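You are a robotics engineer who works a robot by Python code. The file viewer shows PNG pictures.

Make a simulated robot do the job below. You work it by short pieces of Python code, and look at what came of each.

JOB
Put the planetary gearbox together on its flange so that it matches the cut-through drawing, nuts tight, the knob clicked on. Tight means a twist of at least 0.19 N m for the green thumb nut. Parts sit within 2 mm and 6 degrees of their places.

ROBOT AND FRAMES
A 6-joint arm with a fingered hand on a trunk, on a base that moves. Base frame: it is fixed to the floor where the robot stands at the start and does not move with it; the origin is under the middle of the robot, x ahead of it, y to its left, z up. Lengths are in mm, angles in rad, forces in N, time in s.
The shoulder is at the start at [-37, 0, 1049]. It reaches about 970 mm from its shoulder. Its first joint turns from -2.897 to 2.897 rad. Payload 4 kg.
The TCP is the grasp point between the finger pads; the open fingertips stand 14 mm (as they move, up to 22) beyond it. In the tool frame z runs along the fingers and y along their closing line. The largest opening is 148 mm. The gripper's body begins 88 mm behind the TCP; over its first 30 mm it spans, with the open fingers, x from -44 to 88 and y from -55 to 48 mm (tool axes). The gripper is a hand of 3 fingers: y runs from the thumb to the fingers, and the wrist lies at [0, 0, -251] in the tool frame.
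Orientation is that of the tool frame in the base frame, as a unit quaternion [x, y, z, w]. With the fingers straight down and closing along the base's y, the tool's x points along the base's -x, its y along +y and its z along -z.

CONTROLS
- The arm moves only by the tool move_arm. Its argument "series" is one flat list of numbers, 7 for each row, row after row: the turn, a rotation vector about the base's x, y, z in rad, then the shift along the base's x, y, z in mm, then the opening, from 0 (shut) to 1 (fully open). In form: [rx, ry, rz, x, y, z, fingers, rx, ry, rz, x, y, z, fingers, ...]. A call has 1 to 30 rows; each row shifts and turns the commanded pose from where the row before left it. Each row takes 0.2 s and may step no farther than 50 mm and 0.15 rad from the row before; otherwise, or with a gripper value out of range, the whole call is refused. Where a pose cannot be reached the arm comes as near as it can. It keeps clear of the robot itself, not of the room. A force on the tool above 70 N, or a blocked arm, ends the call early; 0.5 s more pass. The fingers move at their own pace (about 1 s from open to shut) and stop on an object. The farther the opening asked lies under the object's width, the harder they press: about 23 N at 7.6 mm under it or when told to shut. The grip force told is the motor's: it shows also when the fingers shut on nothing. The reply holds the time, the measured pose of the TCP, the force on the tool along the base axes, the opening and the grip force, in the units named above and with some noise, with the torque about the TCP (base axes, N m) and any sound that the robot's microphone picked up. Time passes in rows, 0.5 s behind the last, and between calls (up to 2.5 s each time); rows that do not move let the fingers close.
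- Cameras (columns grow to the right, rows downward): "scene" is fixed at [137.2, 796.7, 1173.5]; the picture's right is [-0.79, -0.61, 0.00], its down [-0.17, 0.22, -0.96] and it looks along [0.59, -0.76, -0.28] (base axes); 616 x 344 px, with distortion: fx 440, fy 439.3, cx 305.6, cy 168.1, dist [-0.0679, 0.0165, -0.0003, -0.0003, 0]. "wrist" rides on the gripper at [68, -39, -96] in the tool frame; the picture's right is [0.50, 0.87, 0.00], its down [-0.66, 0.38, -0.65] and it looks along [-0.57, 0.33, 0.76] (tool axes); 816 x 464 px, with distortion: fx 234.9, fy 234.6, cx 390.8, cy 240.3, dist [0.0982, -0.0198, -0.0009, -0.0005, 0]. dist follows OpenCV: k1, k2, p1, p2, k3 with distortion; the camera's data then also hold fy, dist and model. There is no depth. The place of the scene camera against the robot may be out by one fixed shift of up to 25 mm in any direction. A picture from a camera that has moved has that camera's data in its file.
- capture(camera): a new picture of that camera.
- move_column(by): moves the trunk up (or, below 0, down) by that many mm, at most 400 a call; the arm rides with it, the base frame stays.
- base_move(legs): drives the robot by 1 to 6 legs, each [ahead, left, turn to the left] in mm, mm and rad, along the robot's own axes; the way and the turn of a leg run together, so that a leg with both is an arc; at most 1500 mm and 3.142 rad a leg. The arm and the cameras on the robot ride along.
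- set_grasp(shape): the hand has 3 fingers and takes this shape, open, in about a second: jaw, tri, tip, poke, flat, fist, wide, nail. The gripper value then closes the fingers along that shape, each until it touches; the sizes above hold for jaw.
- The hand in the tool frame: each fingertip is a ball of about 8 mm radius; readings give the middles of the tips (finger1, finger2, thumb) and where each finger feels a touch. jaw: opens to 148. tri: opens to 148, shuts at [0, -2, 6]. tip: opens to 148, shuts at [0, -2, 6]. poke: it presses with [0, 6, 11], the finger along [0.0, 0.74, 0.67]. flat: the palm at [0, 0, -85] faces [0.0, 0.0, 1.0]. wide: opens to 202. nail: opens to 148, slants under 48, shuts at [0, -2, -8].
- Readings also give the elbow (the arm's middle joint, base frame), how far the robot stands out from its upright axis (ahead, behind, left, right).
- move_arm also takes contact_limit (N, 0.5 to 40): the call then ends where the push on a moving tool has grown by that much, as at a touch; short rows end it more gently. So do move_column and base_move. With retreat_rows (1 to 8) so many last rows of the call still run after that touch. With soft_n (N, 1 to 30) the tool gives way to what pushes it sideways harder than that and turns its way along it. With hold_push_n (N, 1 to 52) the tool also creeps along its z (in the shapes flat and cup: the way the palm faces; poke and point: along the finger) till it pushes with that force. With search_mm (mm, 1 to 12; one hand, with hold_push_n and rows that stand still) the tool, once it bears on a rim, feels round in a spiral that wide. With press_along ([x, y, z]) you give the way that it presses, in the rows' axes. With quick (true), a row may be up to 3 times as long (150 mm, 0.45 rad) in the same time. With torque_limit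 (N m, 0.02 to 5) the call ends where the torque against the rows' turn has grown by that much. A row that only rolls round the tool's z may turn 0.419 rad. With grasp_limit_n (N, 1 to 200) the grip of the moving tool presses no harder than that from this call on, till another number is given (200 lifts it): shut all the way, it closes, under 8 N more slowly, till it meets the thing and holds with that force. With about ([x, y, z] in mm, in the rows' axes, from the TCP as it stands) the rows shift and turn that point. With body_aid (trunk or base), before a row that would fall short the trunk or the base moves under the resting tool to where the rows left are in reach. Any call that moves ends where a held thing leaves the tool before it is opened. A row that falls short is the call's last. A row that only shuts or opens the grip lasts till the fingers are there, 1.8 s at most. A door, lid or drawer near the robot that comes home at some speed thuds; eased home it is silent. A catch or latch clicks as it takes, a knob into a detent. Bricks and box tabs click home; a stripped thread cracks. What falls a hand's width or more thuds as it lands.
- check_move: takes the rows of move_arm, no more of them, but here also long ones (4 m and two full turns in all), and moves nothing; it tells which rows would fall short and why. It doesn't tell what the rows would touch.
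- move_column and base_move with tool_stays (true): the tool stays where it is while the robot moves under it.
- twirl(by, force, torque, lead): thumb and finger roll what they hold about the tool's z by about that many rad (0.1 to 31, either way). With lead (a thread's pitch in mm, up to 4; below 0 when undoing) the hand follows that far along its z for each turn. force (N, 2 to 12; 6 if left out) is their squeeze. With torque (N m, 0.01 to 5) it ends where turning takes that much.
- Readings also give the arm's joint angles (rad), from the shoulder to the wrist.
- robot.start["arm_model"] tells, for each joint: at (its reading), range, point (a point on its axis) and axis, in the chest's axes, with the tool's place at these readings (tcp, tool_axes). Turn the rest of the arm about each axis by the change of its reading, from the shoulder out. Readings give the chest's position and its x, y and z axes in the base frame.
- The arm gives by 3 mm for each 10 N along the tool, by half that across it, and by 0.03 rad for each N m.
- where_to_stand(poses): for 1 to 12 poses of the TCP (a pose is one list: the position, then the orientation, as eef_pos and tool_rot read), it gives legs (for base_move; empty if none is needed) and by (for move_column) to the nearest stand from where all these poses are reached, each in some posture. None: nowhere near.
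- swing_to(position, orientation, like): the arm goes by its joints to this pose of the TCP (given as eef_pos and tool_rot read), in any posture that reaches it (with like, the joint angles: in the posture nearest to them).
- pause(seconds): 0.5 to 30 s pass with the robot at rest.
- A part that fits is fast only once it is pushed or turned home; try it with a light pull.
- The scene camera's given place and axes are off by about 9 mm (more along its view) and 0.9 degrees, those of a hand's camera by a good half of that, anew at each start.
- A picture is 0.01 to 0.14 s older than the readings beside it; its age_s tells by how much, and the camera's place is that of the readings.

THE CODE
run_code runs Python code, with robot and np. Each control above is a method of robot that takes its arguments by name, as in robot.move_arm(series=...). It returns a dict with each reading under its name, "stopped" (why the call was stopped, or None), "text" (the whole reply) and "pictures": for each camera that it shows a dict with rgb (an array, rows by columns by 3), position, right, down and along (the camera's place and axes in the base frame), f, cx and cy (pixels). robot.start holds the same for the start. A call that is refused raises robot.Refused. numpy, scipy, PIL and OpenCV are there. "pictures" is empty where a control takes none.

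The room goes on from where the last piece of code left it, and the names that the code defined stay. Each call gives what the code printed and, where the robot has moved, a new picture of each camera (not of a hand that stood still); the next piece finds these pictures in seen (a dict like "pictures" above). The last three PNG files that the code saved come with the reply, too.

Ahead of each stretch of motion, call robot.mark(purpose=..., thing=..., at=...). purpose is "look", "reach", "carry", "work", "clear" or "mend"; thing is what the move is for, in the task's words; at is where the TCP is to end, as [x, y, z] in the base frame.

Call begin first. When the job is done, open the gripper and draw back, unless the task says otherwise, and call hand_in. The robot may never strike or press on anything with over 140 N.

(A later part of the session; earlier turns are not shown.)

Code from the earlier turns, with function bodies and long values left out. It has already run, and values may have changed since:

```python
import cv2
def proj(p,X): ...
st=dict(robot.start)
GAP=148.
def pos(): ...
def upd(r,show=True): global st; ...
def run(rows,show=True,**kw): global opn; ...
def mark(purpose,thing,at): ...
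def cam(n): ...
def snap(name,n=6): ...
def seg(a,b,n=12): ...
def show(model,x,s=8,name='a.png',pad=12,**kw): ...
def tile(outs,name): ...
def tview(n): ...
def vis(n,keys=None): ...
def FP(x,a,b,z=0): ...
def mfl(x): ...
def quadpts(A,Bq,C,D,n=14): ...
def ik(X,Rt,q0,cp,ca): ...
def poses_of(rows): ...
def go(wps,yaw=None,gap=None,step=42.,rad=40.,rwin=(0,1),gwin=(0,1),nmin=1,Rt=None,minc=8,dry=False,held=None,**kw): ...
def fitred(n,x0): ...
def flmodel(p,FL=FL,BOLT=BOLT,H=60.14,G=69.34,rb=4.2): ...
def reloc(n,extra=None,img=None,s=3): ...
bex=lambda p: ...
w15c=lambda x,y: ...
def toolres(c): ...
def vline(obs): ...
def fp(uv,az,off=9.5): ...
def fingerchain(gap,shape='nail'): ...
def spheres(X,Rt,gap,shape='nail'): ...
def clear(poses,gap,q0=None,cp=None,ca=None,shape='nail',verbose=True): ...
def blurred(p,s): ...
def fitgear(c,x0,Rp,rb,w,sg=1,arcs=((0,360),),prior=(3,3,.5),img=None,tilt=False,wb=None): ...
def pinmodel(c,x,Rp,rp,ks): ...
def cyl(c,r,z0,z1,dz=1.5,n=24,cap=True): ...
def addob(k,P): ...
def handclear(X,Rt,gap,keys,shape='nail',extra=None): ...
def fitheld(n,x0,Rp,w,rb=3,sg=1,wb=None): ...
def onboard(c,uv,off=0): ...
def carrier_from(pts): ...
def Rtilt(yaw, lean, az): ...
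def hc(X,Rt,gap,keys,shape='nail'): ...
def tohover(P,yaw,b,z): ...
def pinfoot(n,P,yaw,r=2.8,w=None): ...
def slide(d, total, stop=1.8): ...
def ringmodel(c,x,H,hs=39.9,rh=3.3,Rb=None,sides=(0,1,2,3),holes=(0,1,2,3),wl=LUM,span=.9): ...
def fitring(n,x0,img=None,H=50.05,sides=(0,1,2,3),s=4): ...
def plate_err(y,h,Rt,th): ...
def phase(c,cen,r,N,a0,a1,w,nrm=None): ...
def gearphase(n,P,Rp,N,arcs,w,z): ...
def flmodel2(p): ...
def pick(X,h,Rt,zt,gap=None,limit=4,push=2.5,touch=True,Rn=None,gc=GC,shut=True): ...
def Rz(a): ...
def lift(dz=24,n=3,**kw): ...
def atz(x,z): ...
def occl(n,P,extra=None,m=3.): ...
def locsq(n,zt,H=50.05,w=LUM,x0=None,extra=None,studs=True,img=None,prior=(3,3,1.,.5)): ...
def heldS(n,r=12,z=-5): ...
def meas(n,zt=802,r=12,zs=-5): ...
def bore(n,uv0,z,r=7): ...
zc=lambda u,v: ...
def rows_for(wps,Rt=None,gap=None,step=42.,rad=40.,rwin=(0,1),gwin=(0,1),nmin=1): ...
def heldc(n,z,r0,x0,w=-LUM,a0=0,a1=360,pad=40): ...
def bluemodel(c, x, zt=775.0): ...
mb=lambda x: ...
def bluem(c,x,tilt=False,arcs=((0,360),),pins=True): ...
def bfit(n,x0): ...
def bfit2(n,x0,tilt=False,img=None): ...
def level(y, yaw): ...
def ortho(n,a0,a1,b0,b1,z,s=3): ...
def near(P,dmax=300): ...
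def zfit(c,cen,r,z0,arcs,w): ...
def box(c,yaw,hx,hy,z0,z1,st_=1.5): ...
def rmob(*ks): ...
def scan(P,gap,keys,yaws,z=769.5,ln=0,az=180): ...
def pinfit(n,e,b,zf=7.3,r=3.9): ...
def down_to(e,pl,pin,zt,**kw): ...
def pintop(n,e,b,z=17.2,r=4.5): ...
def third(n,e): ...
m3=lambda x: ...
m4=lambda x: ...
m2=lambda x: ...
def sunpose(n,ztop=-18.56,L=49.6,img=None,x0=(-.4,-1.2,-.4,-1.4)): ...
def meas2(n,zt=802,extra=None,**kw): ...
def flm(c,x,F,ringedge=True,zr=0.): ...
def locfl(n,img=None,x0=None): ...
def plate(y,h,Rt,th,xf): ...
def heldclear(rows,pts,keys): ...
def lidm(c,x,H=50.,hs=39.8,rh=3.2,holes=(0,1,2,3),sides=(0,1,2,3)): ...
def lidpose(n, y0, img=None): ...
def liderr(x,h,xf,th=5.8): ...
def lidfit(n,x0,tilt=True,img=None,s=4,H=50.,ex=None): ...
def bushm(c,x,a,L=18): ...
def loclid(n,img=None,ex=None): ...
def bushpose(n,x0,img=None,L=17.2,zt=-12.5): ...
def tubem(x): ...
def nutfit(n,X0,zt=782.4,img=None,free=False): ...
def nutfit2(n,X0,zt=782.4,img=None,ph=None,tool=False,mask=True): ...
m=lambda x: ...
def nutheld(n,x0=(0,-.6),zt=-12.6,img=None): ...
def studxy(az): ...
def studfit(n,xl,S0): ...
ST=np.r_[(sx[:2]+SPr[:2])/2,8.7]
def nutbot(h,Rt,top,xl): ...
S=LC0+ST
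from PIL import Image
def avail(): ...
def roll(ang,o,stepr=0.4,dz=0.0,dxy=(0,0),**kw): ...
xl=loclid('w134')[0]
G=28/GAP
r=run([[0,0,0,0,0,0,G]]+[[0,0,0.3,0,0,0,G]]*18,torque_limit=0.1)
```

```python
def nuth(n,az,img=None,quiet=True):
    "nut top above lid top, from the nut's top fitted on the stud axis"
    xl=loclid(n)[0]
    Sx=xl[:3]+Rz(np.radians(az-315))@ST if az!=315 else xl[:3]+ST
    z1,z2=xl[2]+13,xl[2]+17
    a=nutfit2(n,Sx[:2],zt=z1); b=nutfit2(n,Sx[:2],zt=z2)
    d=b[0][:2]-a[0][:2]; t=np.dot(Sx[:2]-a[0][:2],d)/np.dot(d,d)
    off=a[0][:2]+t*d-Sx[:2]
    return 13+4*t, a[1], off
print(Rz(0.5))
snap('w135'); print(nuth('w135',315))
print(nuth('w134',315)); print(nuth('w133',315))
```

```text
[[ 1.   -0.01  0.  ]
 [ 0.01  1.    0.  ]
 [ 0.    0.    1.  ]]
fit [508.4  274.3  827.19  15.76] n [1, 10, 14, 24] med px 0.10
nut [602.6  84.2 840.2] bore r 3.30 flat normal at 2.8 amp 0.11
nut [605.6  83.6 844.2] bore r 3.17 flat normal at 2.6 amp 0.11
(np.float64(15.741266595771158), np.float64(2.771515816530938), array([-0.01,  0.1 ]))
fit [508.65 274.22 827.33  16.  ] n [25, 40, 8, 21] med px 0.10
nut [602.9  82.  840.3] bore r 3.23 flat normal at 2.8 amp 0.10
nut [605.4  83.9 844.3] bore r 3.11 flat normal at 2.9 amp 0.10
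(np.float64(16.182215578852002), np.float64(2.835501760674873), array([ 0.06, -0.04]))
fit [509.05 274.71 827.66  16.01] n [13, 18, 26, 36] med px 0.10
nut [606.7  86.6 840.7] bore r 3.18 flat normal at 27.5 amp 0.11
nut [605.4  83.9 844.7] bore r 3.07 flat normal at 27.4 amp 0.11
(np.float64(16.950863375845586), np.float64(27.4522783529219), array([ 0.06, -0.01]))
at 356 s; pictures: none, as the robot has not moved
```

```python
def nuth(n,az):
    xl=loclid(n)[0]
    Sx=xl[:3]+Rz(az-315)@ST
    a=nutfit2(n,Sx[:2],zt=xl[2]+13); b=nutfit2(n,Sx[:2],zt=xl[2]+17)
    d=b[0][:2]-a[0][:2]; t=np.dot(Sx[:2]-a[0][:2],d)/np.dot(d,d)
    return round(13+4*t,2), round(a[1],1), (a[0][:2]+t*d-Sx[:2]).round(2)
def fwd(ang=None,zmin=844.0,tl=0.1,gl=5):
    if ang is None: ang=min(5.4,avail()[0]-0.25)
    n=int(np.ceil(ang/0.416)); dz=-min(0.16*ang,max(0,pos()[2]-zmin))
    return run([[0,0,0,0,0,0,0]]+[[0,0,-ang/n,0,0,dz/n,0]]*n,torque_limit=tl,grasp_limit_n=gl)
def back(ang=None,g=28):
    if ang is None: ang=min(5.4,-avail()[1]-0.15)
    n=int(np.ceil(ang/0.416))
    return run([[0,0,0,0,0,0,g/GAP]]+[[0,0,ang/n,0,0,0,g/GAP]]*n,torque_limit=0.12)
fwd()
if not st['stopped']:
    back()
    if not st['stopped']:
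        fwd()
snap('w136'); print(nuth('w136',315))
```

```text
t360.1 pos [559.7, 248.1, 846.0] T [606.4  84.2 846. ] yaw -156.5 tilt [0.11 0.02] F [0.6, 0.9, 0.7] M [0.03, 0.05, 0.05] gap 19.8 grip 4.7 stop None
   > touch: [[10.8, 6.6, 6.2], [-11.0, 5.7, 6.2], [-0.2, -11.3, 5.9]]
   > joints allow a turn about the tool's z of: [0.349, -5.585]
t364.0 pos [559.2, 248.0, 845.9] T [605.9  84.3 845.9] yaw 152.9 tilt [ 0.03 -0.36] F [0.0, -0.8, 0.8] M [-0.05, 0.01, -0.01] gap 26.4 grip 0.1 stop None
   > joints allow a turn about the tool's z of: [5.76, -0.175]
t367.7 pos [558.0, 248.5, 844.8] T [604.9  85.1 844.8] yaw -156.2 tilt [-0.11 -0.02] F [0.3, 1.5, 0.1] M [0.01, 0.0, 0.01] gap 19.3 grip 5.1 stop None
   > touch: [[11.0, 6.7, 5.6], [-9.8, 6.5, 6.4], [-0.1, -11.8, 5.4]]
   > joints allow a turn about the tool's z of: [0.349, -5.585]
fit [508.72 274.73 827.28  16.04] n [26, 40, 8, 21] med px 0.01
nut [604.2  83.2 840.3] bore r 3.16 flat normal at 22.1 amp 0.09
nut [606.6  85.2 844.3] bore r 3.04 flat normal at 22.0 amp 0.09
(np.float64(14.48), np.float64(22.1), array([ 0.09, -0.06]))
at 368 s; pictures: scene, wrist
```

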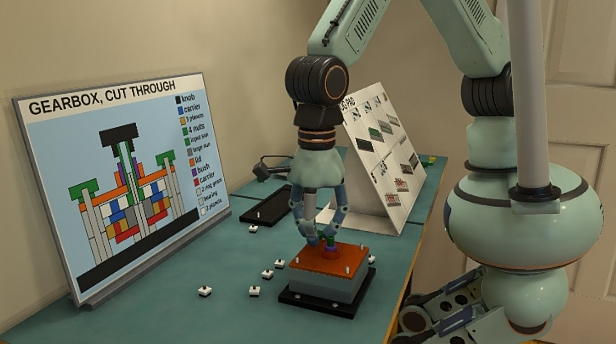

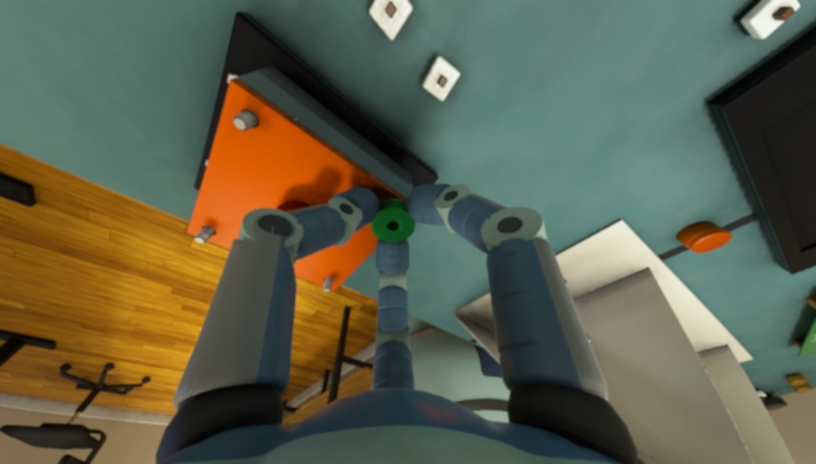

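```python
back()
if not st['stopped']: fwd()
if not st['stopped']: back()
if not st['stopped']: fwd()
print(st['text'])
snap('w137'); print(nuth('w137',315))
```

```text
t371.6 pos [558.5, 248.8, 844.0] T [605.4  85.2 844. ] yaw 153.5 tilt [-0.16 -0.2 ] F [0.2, 0.2, -0.7] M [0.03, -0.02, -0.01] gap 26.6 grip 0.1 stop None
   > joints allow a turn about the tool's z of: [5.76, -0.175]
t375.3 pos [559.1, 248.2, 843.5] T [605.9  84.5 843.5] yaw -156.3 tilt [ 0.16 -0.2 ] F [-0.5, -0.5, 0.7] M [-0.02, 0.04, 0.02] gap 19.8 grip 5.2 stop None
   > touch: [[11.2, 5.3, 4.7], [-10.9, 6.2, 4.8], [0.1, -11.4, 6.1]]
   > joints allow a turn about the tool's z of: [0.349, -5.585]
t379.3 pos [559.8, 247.4, 843.9] T [606.3  83.5 843.9] yaw 153.2 tilt [ 0. -0.] F [0.4, 0.4, -0.6] M [0.03, -0.02, 0.0] gap 28.5 grip 0.1 stop None
   > joints allow a turn about the tool's z of: [5.76, -0.175]
t383.0 pos [559.9, 248.5, 844.4] T [606.7  84.5 844.4] yaw -156.5 tilt [ 0.16 -0.2 ] F [0.0, -0.9, 1.0] M [0.0, 0.03, 0.03] gap 16.8 grip 5.0 stop None
   > touch: [[10.8, 6.7, 5.0], [-10.9, 6.6, 4.8], [-1.1, -12.3, 6.0]]
   > joints allow a turn about the tool's z of: [0.349, -5.585]
time: 383.0
eef_pos: [559.9, 248.5, 844.4]
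tool_rot: [0.979, 0.204, 0.001, 0.002]
contact_force: [0.0, -0.9, 1.0]
wrist_torque: [0.0, 0.03, 0.03]
finger_gap: 16.8
grasp_force: 5.0
shape: tip
fingertips: [[14.2, 7.5, 4.8], [-12.7, 8.3, 5.2], [0.0, -14.9, 5.2]]
touch: [[10.8, 6.7, 5.0], [-10.9, 6.6, 4.8], [-1.1, -12.3, 6.0]]
joint angles: [-1.033, 0.52, 0.0, 1.82, -0.237, 0.726, 2.646]
elbow: [526.5, -4.1, 1332.0]
joints allow a turn about the tool's z of: [0.349, -5.585]
trunk travel left (down, up): [-200.0, 117.0]
robot x, y, heading: [456.6, -222.1, 0.282]
stands out: [317.0, 309.0, 492.0, 260.0]
chest position: [394.0, -240.1, 1054.8]
chest axes: [[0.945, 0.2737, -0.1789], [-0.2782, 0.9605, 0.0001], [0.1718, 0.0497, 0.9839]]
fit [509.32 275.1  826.72  16.14] n [26, 40, 8, 21] med px 0.10
nut [606.1  83.7 839.7] bore r 3.21 flat normal at 6.8 amp 0.04
nut [608.5  85.7 843.7] bore r 3.09 flat normal at 2.3 amp 0.03
(np.float64(13.04), np.float64(6.8), array([ 0.48, -0.34]))
at 383 s; pictures: scene, wrist
```

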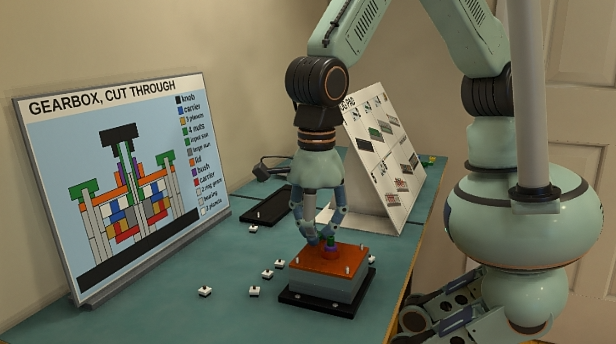

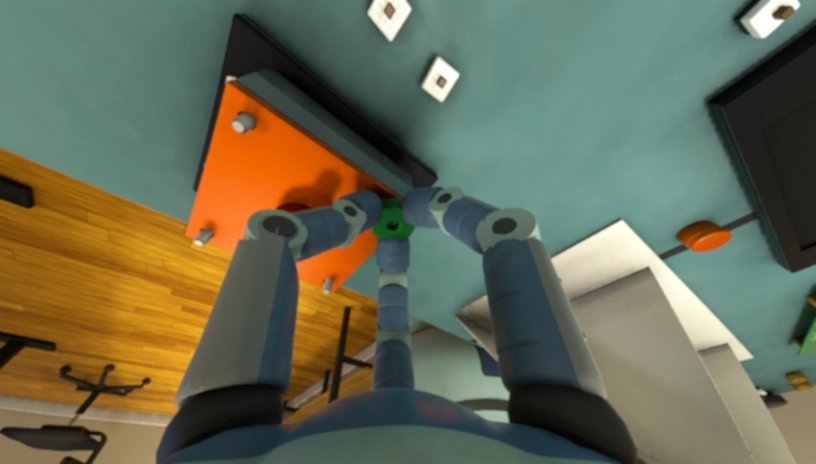

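```python
outs=[]
for n in ('w134','w136','w137'):
    im=cam(n)['rgb'].astype(np.uint8)[170:280,330:460]
    outs.append(cv2.resize(im,None,fx=5,fy=5,interpolation=cv2.INTER_CUBIC))
Image.fromarray(np.hstack(outs)).save('a.png')
ims=[robot.capture(camera='scene') for _ in range(6)]
def getrgb(r):
    return (r['pictures']['scene'] if 'pictures' in r else r)['rgb'].astype(float)
im=np.mean([getrgb(r) for r in ims],0).astype(np.uint8)[200:300,270:390]
Image.fromarray(cv2.resize(im,None,fx=9,fy=9,interpolation=cv2.INTER_CUBIC)).save('b.png')
```

```text
at 383 s; pictures: a.png, b.png
```

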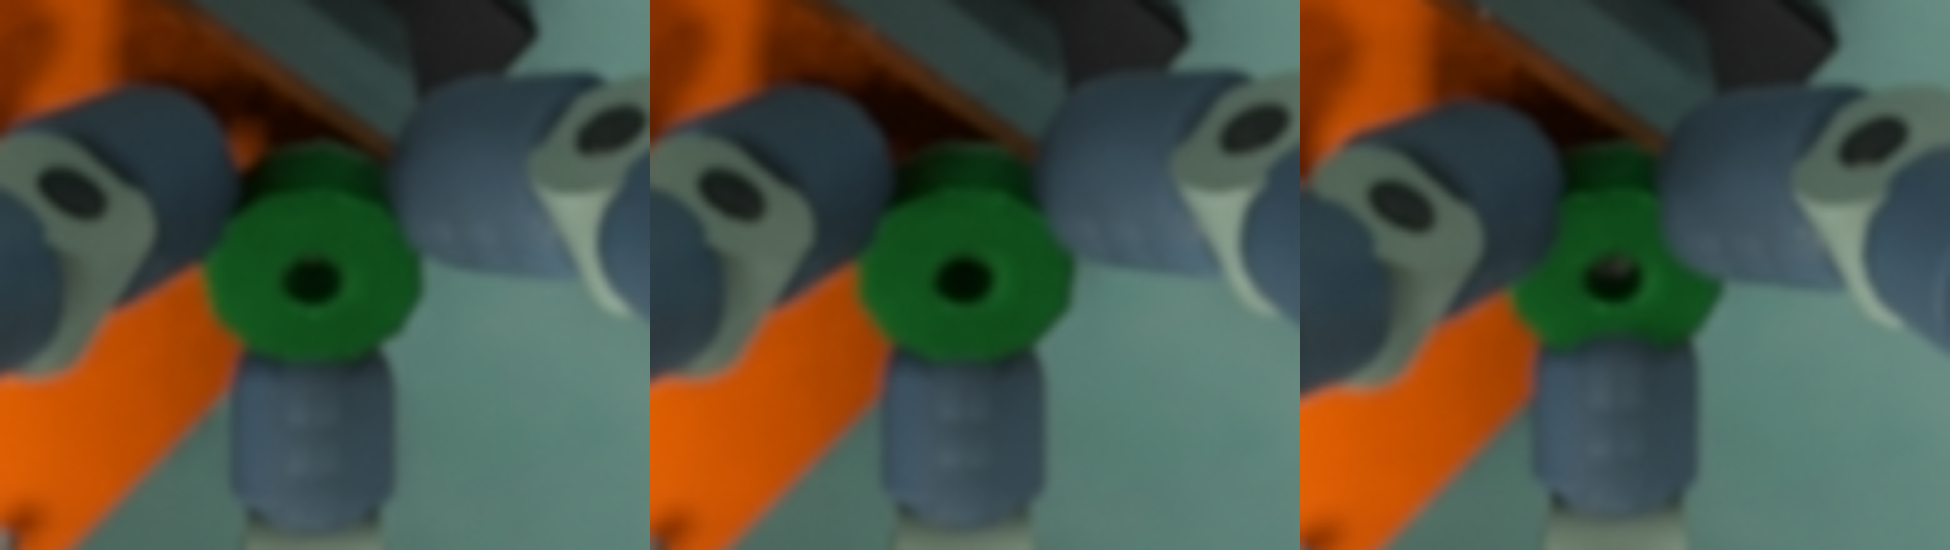

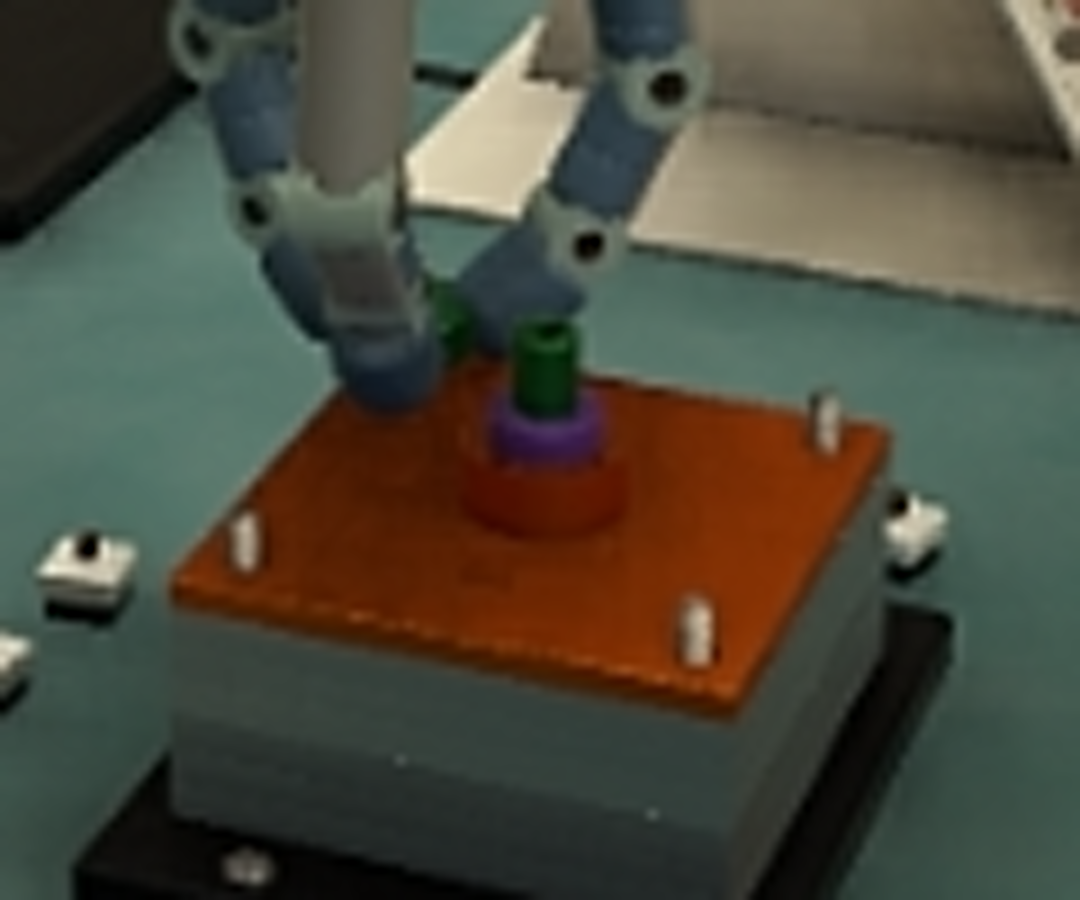

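```python
mark('work','green thumb nut 1: tighten',[559.0,247.8,842.3])
G=28/GAP
d=np.array([559.0,247.9,842.4])-pos()
r=run([[0,0,0,0,0,0,G]]+[[0,0,0.4,d[0]/5,d[1]/5,d[2]/5,G]]*5+[[0,0,0,0,0,0,G]]*0,torque_limit=0.12)
print(r['text'])
snap('w138'); print(nuth('w138',315))
```

```text
t385.3 pos [558.5, 247.5, 843.7] T [605.1  84.  843.7] yaw -41.6 tilt [-0.11  0.04] F [-0.3, 0.3, 2.4] M [0.01, 0.05, 0.02] gap 26.9 grip 0.0 stop None
   > touch: [[17.2, 11.2, 15.2], -, [3.7, -23.0, 14.4]]
   > joints allow a turn about the tool's z of: [2.269, -3.665]
time: 385.3
eef_pos: [558.5, 247.5, 843.7]
tool_rot: [0.355, 0.935, 0.0, -0.001]
contact_force: [-0.3, 0.3, 2.4]
wrist_torque: [0.01, 0.05, 0.02]
finger_gap: 26.9
grasp_force: 0.0
shape: tip
fingertips: [[17.6, 10.6, 6.0], [-19.5, 11.5, 5.8], [0.2, -20.8, 5.9]]
touch: [[17.2, 11.2, 15.2], -, [3.7, -23.0, 14.4]]
joint angles: [-1.031, 0.517, 0.0, 1.827, -0.232, 0.717, 0.639]
elbow: [528.4, -8.9, 1328.9]
joints allow a turn about the tool's z of: [2.269, -3.665]
trunk travel left (down, up): [-200.0, 117.0]
robot x, y, heading: [456.6, -222.1, 0.282]
stands out: [287.0, 309.0, 485.0, 260.0]
chest position: [394.0, -240.1, 1054.8]
chest axes: [[0.945, 0.2738, -0.1788], [-0.2782, 0.9605, 0.0001], [0.1718, 0.0497, 0.9839]]
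fit [509.78 274.38 827.77  16.26] n [16, 22, 6, 25] med px 0.10
nut [606.   83.1 840.8] bore r 3.10 flat normal at 0.8 amp 0.12
nut [606.3  84.  844.8] bore r 3.51 flat normal at 16.9 amp 0.03
(np.float64(14.1), np.float64(0.8), array([ 0.15, -0.  ]))
at 385 s; pictures: scene, wrist
```

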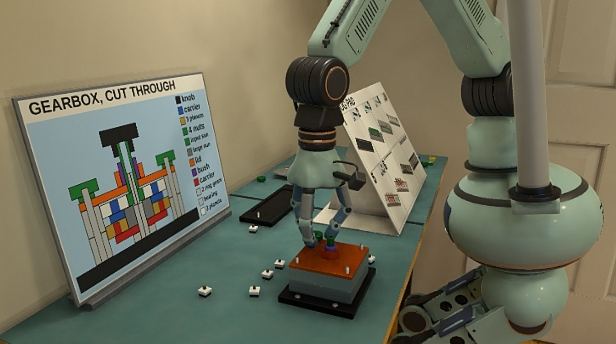

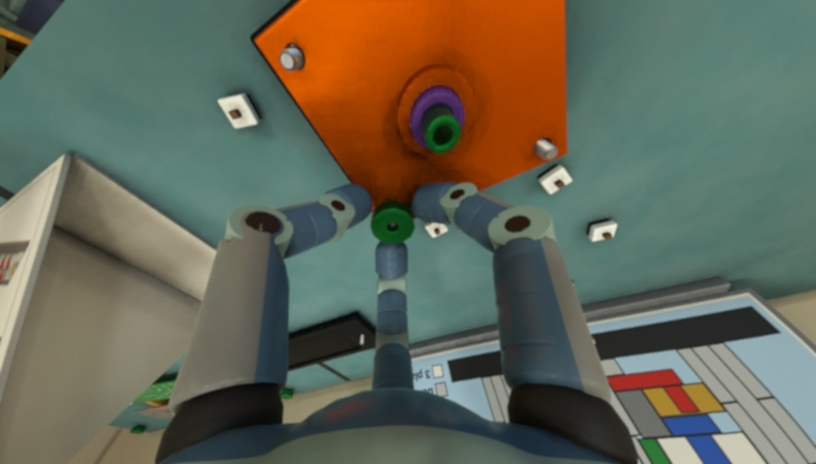

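```python
r=run([[0,0,0,0.3,0.2,1.0,G],[0,0,0,0,0,0,0],[0,0,0,0,0,0,0],[0,0,0,0,0,0,0]],grasp_limit_n=12)
print(r['text'])
```

```text
t386.5 pos [558.7, 248.3, 842.6] T [605.5  84.7 842.6] yaw -41.9 tilt [0. 0.] F [0.7, -0.3, 1.3] M [-0.02, 0.01, -0.01] gap 22.2 grip 8.7 stop None
   > mean force: [-0.2, 0.27, 2.75]
   > touch: [[10.7, 6.8, 4.6], [-12.0, 6.5, 5.5], [-0.3, -12.9, 6.1]]
   > joints allow a turn about the tool's z of: [2.269, -3.665]
time: 386.5
eef_pos: [558.7, 248.3, 842.6]
tool_rot: [0.358, 0.934, 0.0, 0.0]
contact_force: [0.7, -0.3, 1.3]
mean force: [-0.2, 0.27, 2.75]
wrist_torque: [-0.02, 0.01, -0.01]
finger_gap: 22.2
grasp_force: 8.7
shape: tip
fingertips: [[14.5, 8.0, 4.9], [-16.2, 9.4, 5.4], [-0.1, -17.4, 5.1]]
touch: [[10.7, 6.8, 4.6], [-12.0, 6.5, 5.5], [-0.3, -12.9, 6.1]]
joint angles: [-1.031, 0.518, 0.0, 1.827, -0.234, 0.717, 0.646]
elbow: [528.5, -2.9, 1330.7]
joints allow a turn about the tool's z of: [2.269, -3.665]
trunk travel left (down, up): [-200.0, 117.0]
robot x, y, heading: [456.6, -222.1, 0.282]
stands out: [285.0, 309.0, 483.0, 260.0]
chest position: [394.0, -240.1, 1054.8]
chest axes: [[0.945, 0.2737, -0.1789], [-0.2782, 0.9605, 0.0001], [0.1718, 0.0497, 0.9839]]
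at 387 s; pictures: scene, wrist
```

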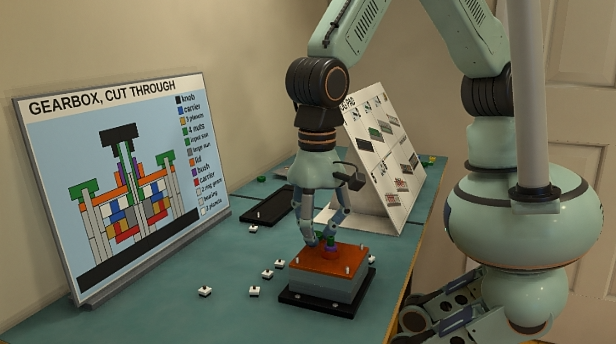

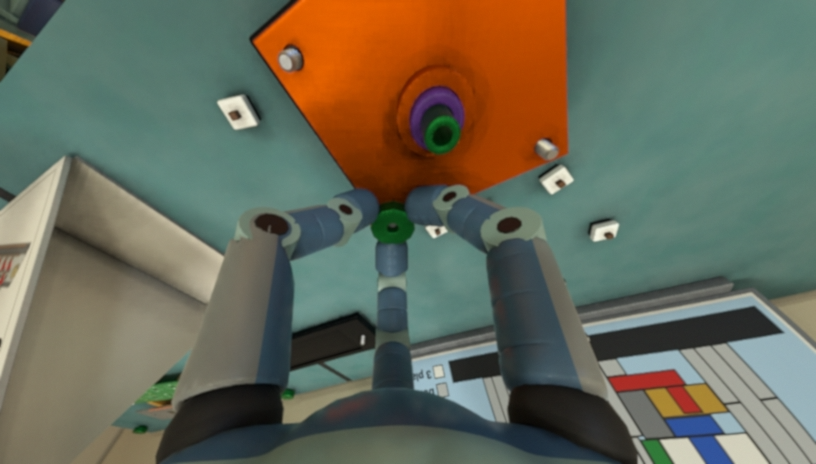

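```python
r=roll(0.9,0,0.06,dz=0.3,torque_limit=0.24,grasp_limit_n=16)
print(r['text'])
snap('w139'); print(nuth('w139',315))
```

```text
t390.0 pos [559.2, 248.5, 842.5] T [606.   84.7 842.5] yaw -93.1 tilt [0. 0.] F [1.6, 0.8, 0.3] M [-0.01, -0.02, 0.04] gap 20.3 grip 11.6 stop None
   > touch: [[11.3, 6.3, 5.0], [-11.5, 5.9, 5.1], [0.1, -11.9, 3.5]]
   > joints allow a turn about the tool's z of: [1.396, -4.538]
time: 390.0
eef_pos: [559.2, 248.5, 842.5]
tool_rot: [0.726, 0.688, 0.0, 0.0]
contact_force: [1.6, 0.8, 0.3]
wrist_torque: [-0.01, -0.02, 0.04]
finger_gap: 20.3
grasp_force: 11.6
shape: tip
fingertips: [[13.7, 8.2, 4.6], [-13.5, 7.5, 4.5], [-0.7, -15.2, 3.5]]
touch: [[11.3, 6.3, 5.0], [-11.5, 5.9, 5.1], [0.1, -11.9, 3.5]]
joint angles: [-1.031, 0.518, 0.0, 1.827, -0.236, 0.716, 1.539]
elbow: [525.7, -5.3, 1330.1]
joints allow a turn about the tool's z of: [1.396, -4.538]
trunk travel left (down, up): [-200.0, 117.0]
robot x, y, heading: [456.6, -222.1, 0.282]
stands out: [280.0, 309.0, 528.0, 260.0]
chest position: [394.1, -240.0, 1054.8]
chest axes: [[0.945, 0.2737, -0.179], [-0.2782, 0.9605, 0.0], [0.1719, 0.0498, 0.9838]]
fit [509.35 275.25 826.61  16.1 ] n [28, 31, 7] med px 0.10
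nut [605.9  83.9 839.6] bore r 3.10 flat normal at 12.8 amp 0.07
nut [605.3  86.9 843.6] bore r 2.97 flat normal at 17.6 amp 0.06
(np.float64(13.63), np.float64(12.8), array([0.05, 0.02]))
at 390 s; pictures: scene, wrist
```

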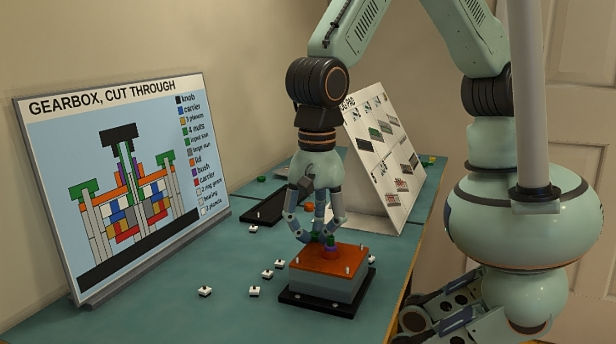

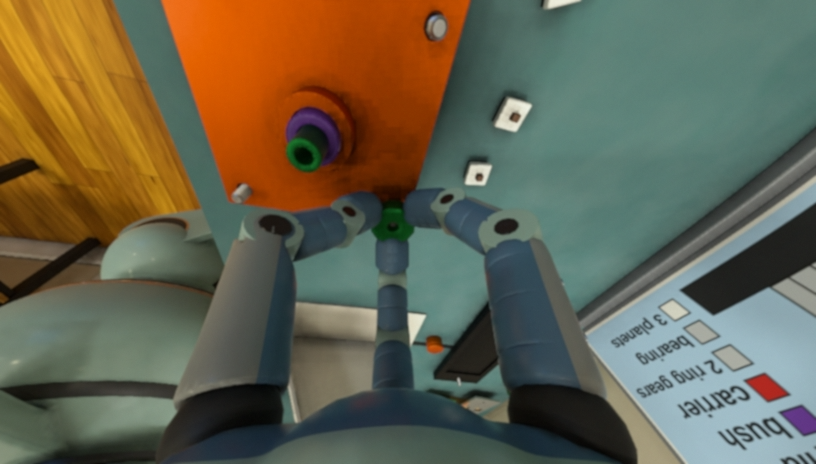

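```python
outs=[]
for n in ('w138','w139'):
    p=cam(n); 
    # top-down rectified view at the nut's top plane, base axes
    s=16; xs=np.arange(-20,20,1/s); 
    X,Y=np.meshgrid(xs,xs)
    c=np.array([559.0,247.6]) if n=='w138' else np.array([559.1,248.1])
    z=840.8 if n=='w138' else 839.8
    P=np.stack([c[0]+X.ravel(),c[1]-Y.ravel(),np.full(X.size,z)],1)
    uv=proj(p,P).reshape(X.shape+(2,)).astype(np.float32)
    o=cv2.remap(p['rgb'].astype(np.float32),uv[...,0],uv[...,1],cv2.INTER_CUBIC)
    outs.append(np.clip((o/255).clip(0)**0.7*300,0,255).astype(np.uint8))
Image.fromarray(np.hstack(outs)).save('a.png')
```

```text
at 390 s; pictures: a.png
```

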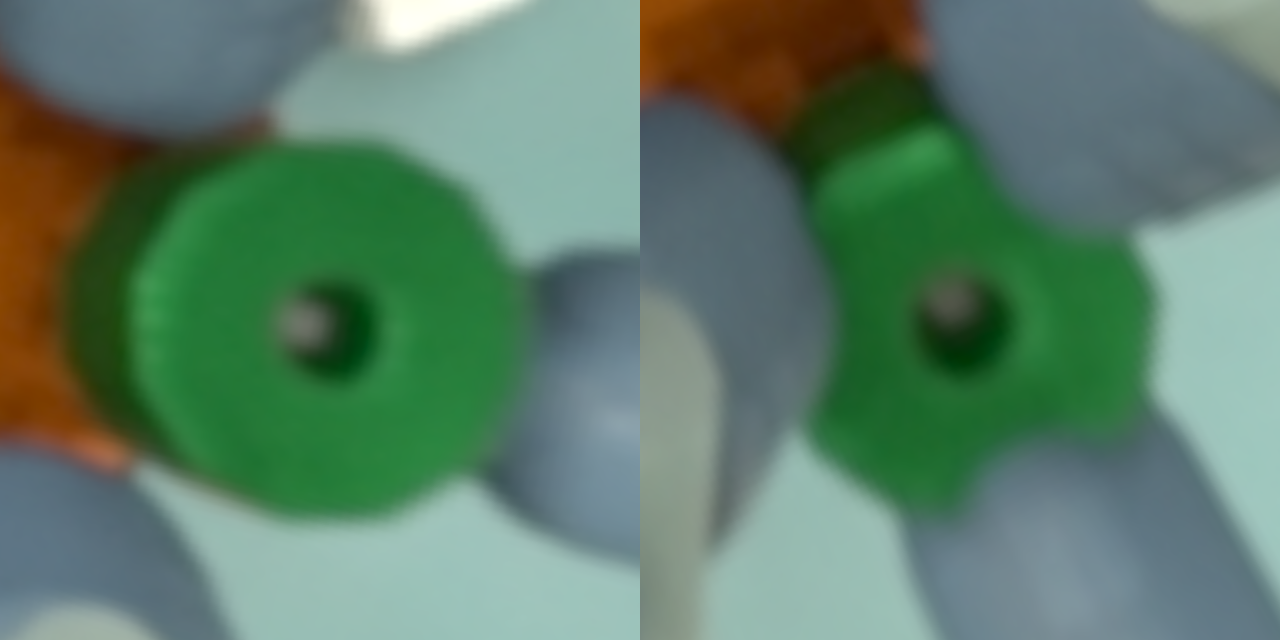

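```python
r=roll(1.2,0,0.07,torque_limit=0.22,grasp_limit_n=12)
print(r['text'])
snap('w140')
```

```text
t394.1 pos [559.0, 248.3, 842.7] T [605.8  84.6 842.7] yaw -161.7 tilt [0. 0.] F [4.7, -0.6, 0.6] M [0.01, -0.02, 0.14] gap 20.7 grip 11.8 stop None
   > touch: [[11.5, 5.7, 3.7], [-10.5, 6.8, 5.0], [0.2, -12.6, 4.0]]
   > joints allow a turn about the tool's z of: [0.175, -5.76]
time: 394.1
eef_pos: [559.0, 248.3, 842.7]
tool_rot: [0.987, 0.159, 0.0, 0.0]
contact_force: [4.7, -0.6, 0.6]
wrist_torque: [0.01, -0.02, 0.14]
finger_gap: 20.7
grasp_force: 11.8
shape: tip
fingertips: [[13.7, 8.1, 4.3], [-13.1, 6.7, 5.0], [-0.7, -15.2, 3.5]]
touch: [[11.5, 5.7, 3.7], [-10.5, 6.8, 5.0], [0.2, -12.6, 4.0]]
joint angles: [-1.033, 0.517, 0.0, 1.829, -0.239, 0.716, 2.742]
elbow: [525.7, -5.3, 1330.1]
joints allow a turn about the tool's z of: [0.175, -5.76]
trunk travel left (down, up): [-200.0, 117.0]
robot x, y, heading: [456.7, -222.1, 0.28]
stands out: [320.0, 308.0, 485.0, 260.0]
chest position: [394.4, -240.0, 1054.8]
chest axes: [[0.945, 0.2736, -0.1793], [-0.2781, 0.9606, 0.0], [0.1722, 0.0498, 0.9838]]
at 394 s; pictures: scene, wrist
```

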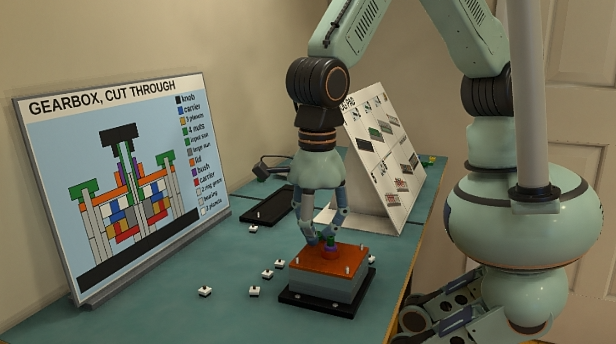

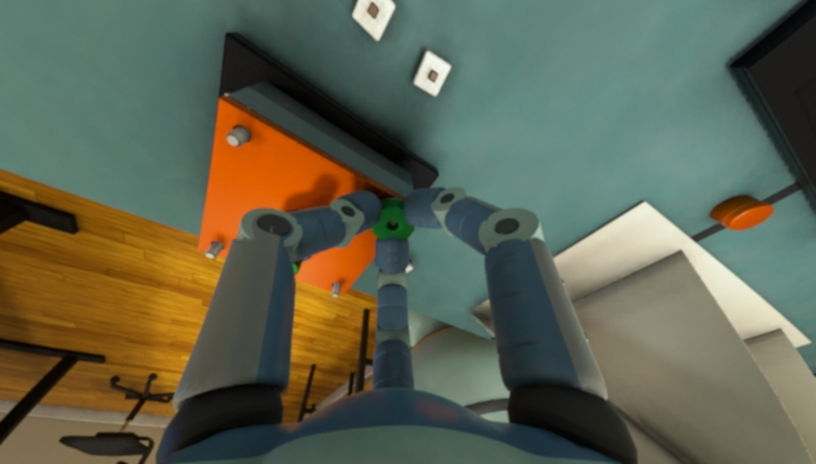

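```python
r=run([[0,0,0,0,0,0,G]]+[[0,0,0.4,0,0,0.25,G]]*4,torque_limit=0.15)
snap('w141'); print(nuth('w141',315))
r=run([[0,0,0,0,0,0,0]]*2,grasp_limit_n=12)
print(r['text'])
```

```text
t396.8 pos [558.2, 247.4, 843.7] T [604.8  84.  843.7] yaw -70.3 tilt [0.04 0.25] F [0.7, 0.5, 0.7] M [-0.01, 0.03, 0.0] gap 27.6 grip 0.1 stop None
   > joints allow a turn about the tool's z of: [1.745, -4.014]
fit [509.64 274.86 827.06  16.19] n [24, 10, 20, 18] med px 0.09
nut [606.2  83.2 840.1] bore r 3.03 flat normal at 20.4 amp 0.07
nut [604.4  85.7 844.1] bore r 2.91 flat normal at 20.5 amp 0.07
(np.float64(13.92), np.float64(20.4), array([-0.16, -0.19]))
t397.9 pos [558.6, 247.2, 843.5] T [605.1  83.7 843.5] yaw -70.6 tilt [0.13 0.19] F [1.8, -1.0, 0.6] M [-0.02, -0.01, 0.03] gap 16.6 grip 8.1 stop None
   > mean force: [0.33, -0.17, 0.38]
   > touch: [[11.0, 6.2, 5.7], [-11.5, 7.2, 5.4], [0.1, -10.7, 5.2]]
   > joints allow a turn about the tool's z of: [1.745, -4.014]
time: 397.9
eef_pos: [558.6, 247.2, 843.5]
tool_rot: [0.578, 0.816, 0.002, 0.0]
contact_force: [1.8, -1.0, 0.6]
mean force: [0.33, -0.17, 0.38]
wrist_torque: [-0.02, -0.01, 0.03]
finger_gap: 16.6
grasp_force: 8.1
shape: tip
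fingertips: [[14.8, 8.2, 4.6], [-13.4, 7.8, 6.1], [-0.4, -13.7, 5.0]]
touch: [[11.0, 6.2, 5.7], [-11.5, 7.2, 5.4], [0.1, -10.7, 5.2]]
joint angles: [-1.033, 0.515, 0.0, 1.831, -0.237, 0.714, 1.148]
elbow: [529.7, -6.7, 1330.0]
joints allow a turn about the tool's z of: [1.745, -4.014]
trunk travel left (down, up): [-200.0, 117.0]
robot x, y, heading: [456.6, -222.1, 0.282]
stands out: [279.0, 309.0, 514.0, 260.0]
chest position: [394.1, -240.0, 1054.8]
chest axes: [[0.945, 0.2737, -0.1789], [-0.2782, 0.9605, 0.0], [0.1719, 0.0498, 0.9839]]
at 398 s; pictures: scene, wrist
```

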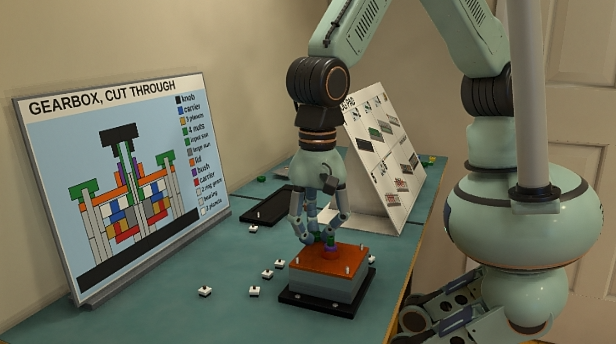

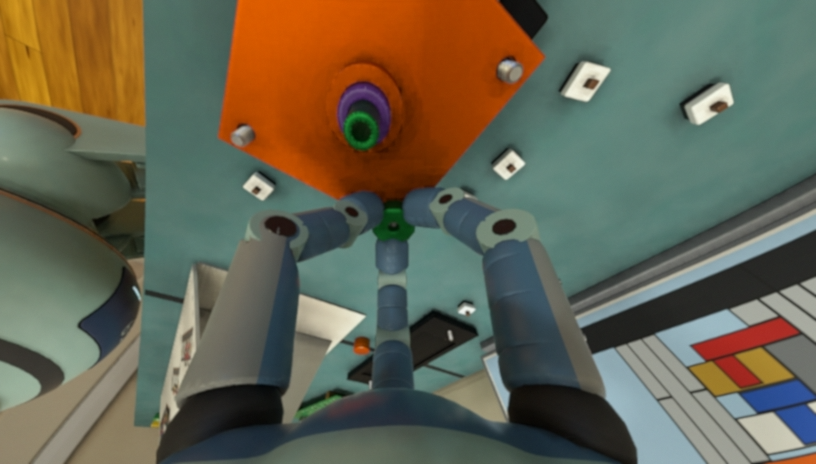

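```python
r=roll(0.8,0,0.04,torque_limit=0.22,grasp_limit_n=12)
print(r['text'])
```

```text
t403.8 pos [558.4, 247.6, 843.4] T [605.   84.1 843.4] yaw -104.4 tilt [ 0.07 -0.09] F [-1.4, 0.5, 0.2] M [0.03, -0.01, 0.2] gap 15.2 grip 12.2 stop stopped in row 16: the torque grew by the amount asked; the commanded pose is now the measured one
   > touch: [[11.1, 6.7, 5.1], [-12.2, 1.5, 5.4], [-0.5, -10.5, 5.0]]
   > joints allow a turn about the tool's z of: [1.222, -4.712]
   > stopped in row 16: the torque grew by the amount asked; the commanded pose is now the measured one
time: 403.8
eef_pos: [558.4, 247.6, 843.4]
tool_rot: [0.79, 0.613, 0.0, 0.001]
contact_force: [-1.4, 0.5, 0.2]
wrist_torque: [0.03, -0.01, 0.2]
finger_gap: 15.2
grasp_force: 12.2
shape: tip
fingertips: [[13.0, 8.4, 4.5], [-16.6, 1.2, 4.0], [0.8, -12.3, 5.0]]
touch: [[11.1, 6.7, 5.1], [-12.2, 1.5, 5.4], [-0.5, -10.5, 5.0]]
joint angles: [-1.033, 0.518, 0.0, 1.824, -0.237, 0.723, 1.74]
elbow: [529.9, -5.4, 1330.8]
joints allow a turn about the tool's z of: [1.222, -4.712]
trunk travel left (down, up): [-200.0, 117.0]
robot x, y, heading: [456.6, -222.1, 0.282]
stands out: [283.0, 309.0, 532.0, 260.0]
chest position: [393.6, -240.0, 1054.8]
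chest axes: [[0.945, 0.2738, -0.1786], [-0.2783, 0.9605, -0.0002], [0.1715, 0.0499, 0.9839]]
stopped in row 16: the torque grew by the amount asked; the commanded pose is now the measured one
at 404 s; pictures: scene, wrist
```

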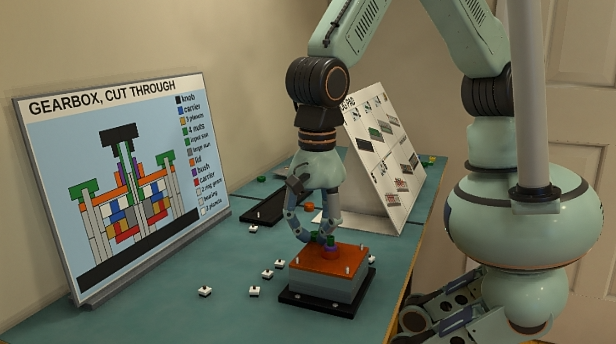

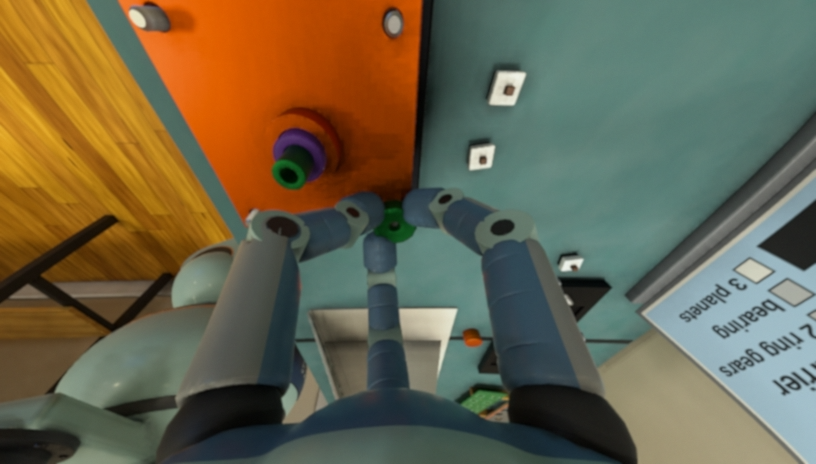

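```python
r=robot.capture(camera='wrist')
print({k:v for k,v in r.items() if k!='pictures'})
snap('w142')
def rect(n,c,z,R=20,s=16):
    p=cam(n); xs=np.arange(-R,R,1/s); X,Y=np.meshgrid(xs,xs)
    P=np.stack([c[0]+X.ravel(),c[1]-Y.ravel(),np.full(X.size,z)],1)
    uv=proj(p,P).reshape(X.shape+(2,)).astype(np.float32)
    o=cv2.remap(p['rgb'].astype(np.float32),uv[...,0],uv[...,1],cv2.INTER_CUBIC)
    return np.clip((o/255).clip(0)**0.7*300,0,255).astype(np.uint8)
Image.fromarray(np.hstack([rect(n,(559,247.6),840.6) for n in ('w140','w141','w142')])).save('a.png')
```

```text
{'stopped': None, 'text': 'taken', 'taken': ''}
at 404 s; pictures: a.png
```

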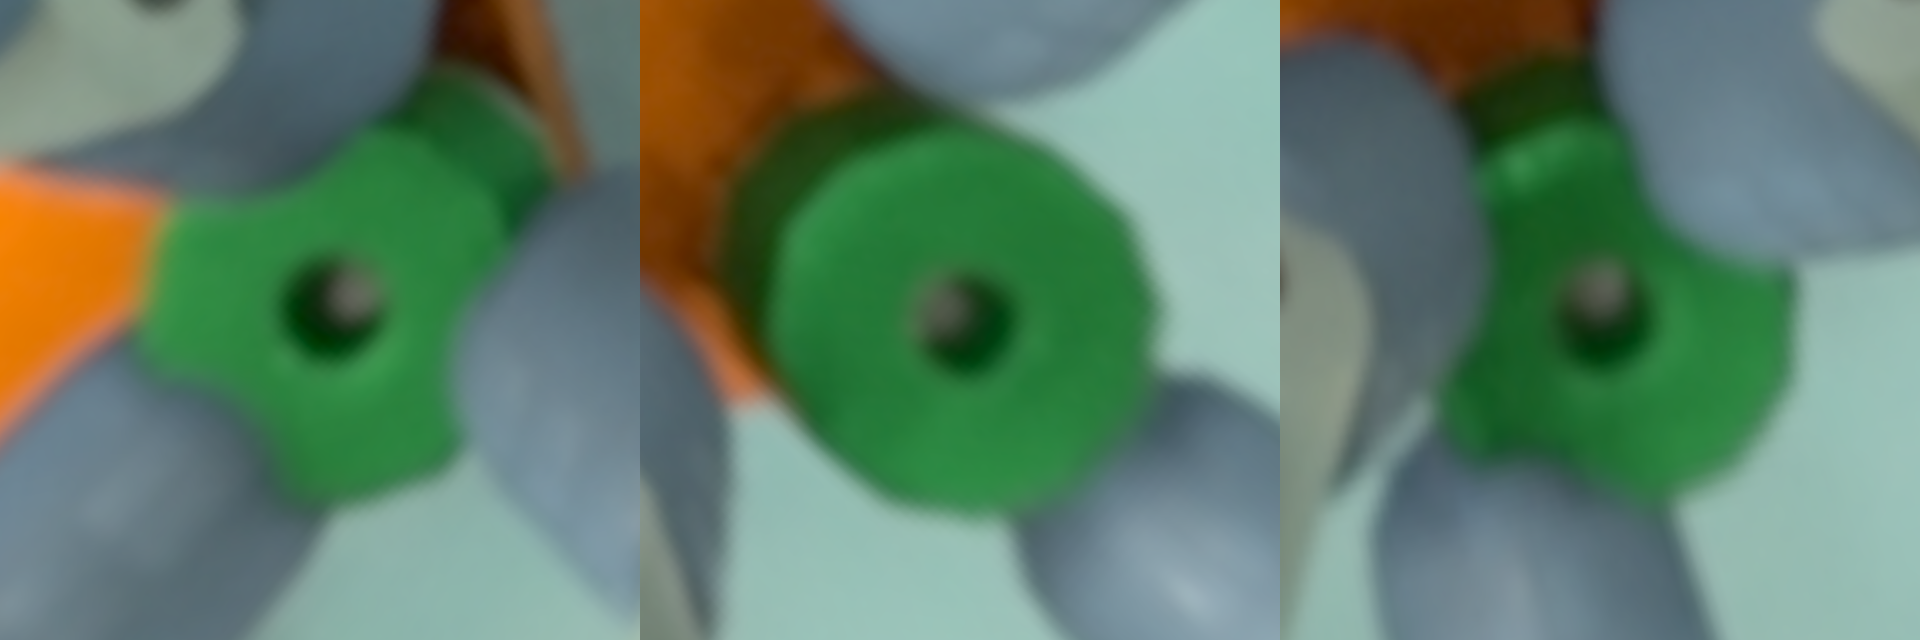

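```python
r=roll(0.4,0,0.04,torque_limit=0.08)
print(r['text'])
```

```text
t406.3 pos [556.4, 248.8, 843.6] T [603.4  85.8 843.6] yaw -127.5 tilt [-0.16 -0.46] F [-7.9, 1.6, 0.2] M [-0.03, 0.06, -0.01] gap 14.5 grip 12.2 stop None
   > touch: [[14.1, 2.9, 5.3], [-10.0, 3.1, 5.4], [-0.3, -8.9, 3.6]]
   > joints allow a turn about the tool's z of: [0.873, -5.061]
time: 406.3
eef_pos: [556.4, 248.8, 843.6]
tool_rot: [0.897, 0.442, -0.003, 0.003]
contact_force: [-7.9, 1.6, 0.2]
wrist_torque: [-0.03, 0.06, -0.01]
finger_gap: 14.5
grasp_force: 12.2
shape: tip
fingertips: [[15.4, 2.7, 5.5], [-11.6, 4.0, 4.8], [0.6, -12.5, 3.9]]
touch: [[14.1, 2.9, 5.3], [-10.0, 3.1, 5.4], [-0.3, -8.9, 3.6]]
joint angles: [-1.035, 0.52, 0.0, 1.82, -0.23, 0.728, 2.14]
elbow: [528.2, -4.7, 1328.3]
joints allow a turn about the tool's z of: [0.873, -5.061]
trunk travel left (down, up): [-200.0, 117.0]
robot x, y, heading: [456.6, -222.1, 0.282]
stands out: [285.0, 309.0, 525.0, 260.0]
chest position: [392.5, -240.5, 1053.2]
chest axes: [[0.9451, 0.2737, -0.1782], [-0.2782, 0.9605, -0.0004], [0.1711, 0.0499, 0.984]]
at 406 s; pictures: scene, wrist
```

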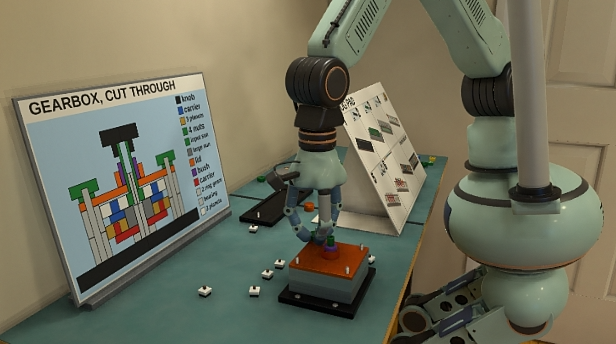

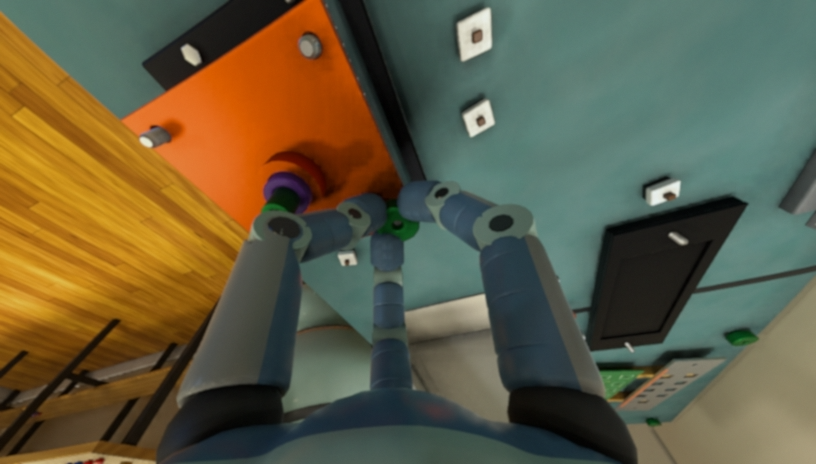

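```python
r=run([[0,0,0,0,0,0,G]]+[[0,0,0.35,0.2,-0.1,0,G]]*3,grasp_limit_n=200)
snap('w143'); print(nuth('w143',315))
```

```text
t409.4 pos [558.1, 247.9, 843.3] T [604.8  84.5 843.3] yaw -67.3 tilt [0.41 0.  ] F [0.3, 0.4, 0.5] M [0.03, 0.01, 0.0] gap 28.4 grip 0.0 stop None
   > joints allow a turn about the tool's z of: [1.92, -4.014]
fit [509.68 275.67 827.02  16.2 ] n [23, 11, 18, 19] med px 0.10
nut [606.2  84.2 840. ] bore r 3.05 flat normal at 25.8 amp 0.08
nut [604.3  86.6 844. ] bore r 2.93 flat normal at 26.0 amp 0.08
(np.float64(13.51), np.float64(25.8), array([-0.19, -0.26]))
at 409 s; pictures: scene, wrist
```

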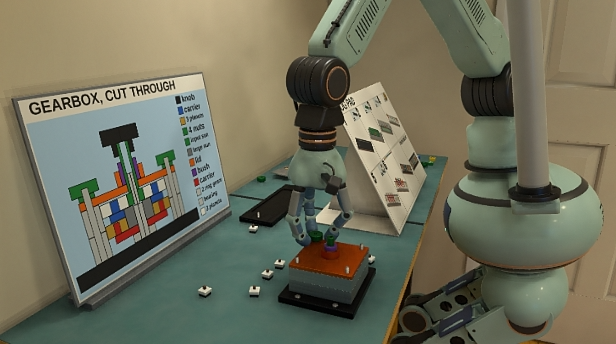

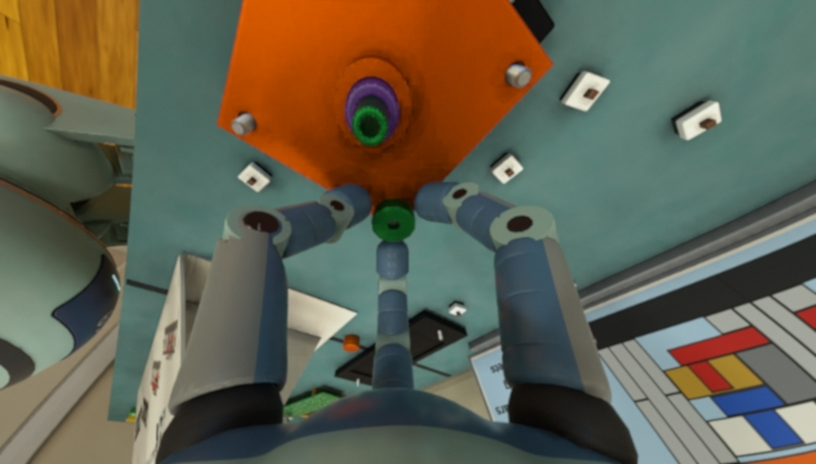

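```python
r=robot.twirl(by=1.2,force=12,torque=0.28)
upd(r); opn=st['finger_gap']/GAP
print(r['text'])
snap('w144'); print(nuth('w144',315))
```

```text
t418.3 pos [561.2, 247.3, 845.4] T [607.6  83.  845.4] yaw -136.2 tilt [ 0.09 -0.21] F [-0.4, -0.8, 0.5] M [-0.01, -0.02, 0.0] gap 24.0 grip 0.1 stop None
   > mean force: [-0.94, -1.78, 0.53]
   > fingers rolled: 1.204
   > strokes: 2
time: 418.3
eef_pos: [561.2, 247.3, 845.4]
tool_rot: [0.928, 0.373, 0.0, 0.002]
contact_force: [-0.4, -0.8, 0.5]
mean force: [-0.94, -1.78, 0.53]
wrist_torque: [-0.01, -0.02, 0.0]
finger_gap: 24.0
grasp_force: 0.1
shape: tip
fingertips: [[16.2, 10.9, 6.7], [-16.5, 9.3, 5.0], [0.0, -20.3, 6.5]]
joint angles: [-1.03, 0.517, 0.0, 1.822, -0.237, 0.726, 2.286]
elbow: [529.7, -6.0, 1328.0]
trunk travel left (down, up): [-200.0, 117.0]
robot x, y, heading: [456.6, -222.1, 0.282]
stands out: [296.0, 309.0, 516.0, 260.0]
chest position: [393.6, -239.5, 1054.3]
chest axes: [[0.945, 0.2737, -0.1789], [-0.2782, 0.9605, 0.0], [0.1718, 0.0498, 0.9839]]
fingers rolled: 1.204
strokes: 2
fit [509.42 274.92 828.03  16.07] n [26, 40, 14, 25] med px 0.10
nut [605.9  83.5 841. ] bore r 3.08 flat normal at 18.0 amp 0.08
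nut [607.6  86.  845. ] bore r 2.96 flat normal at 17.9 amp 0.07
(np.float64(13.5), np.float64(18.0), array([ 0.44, -0.13]))
at 418 s; pictures: scene, wrist
```

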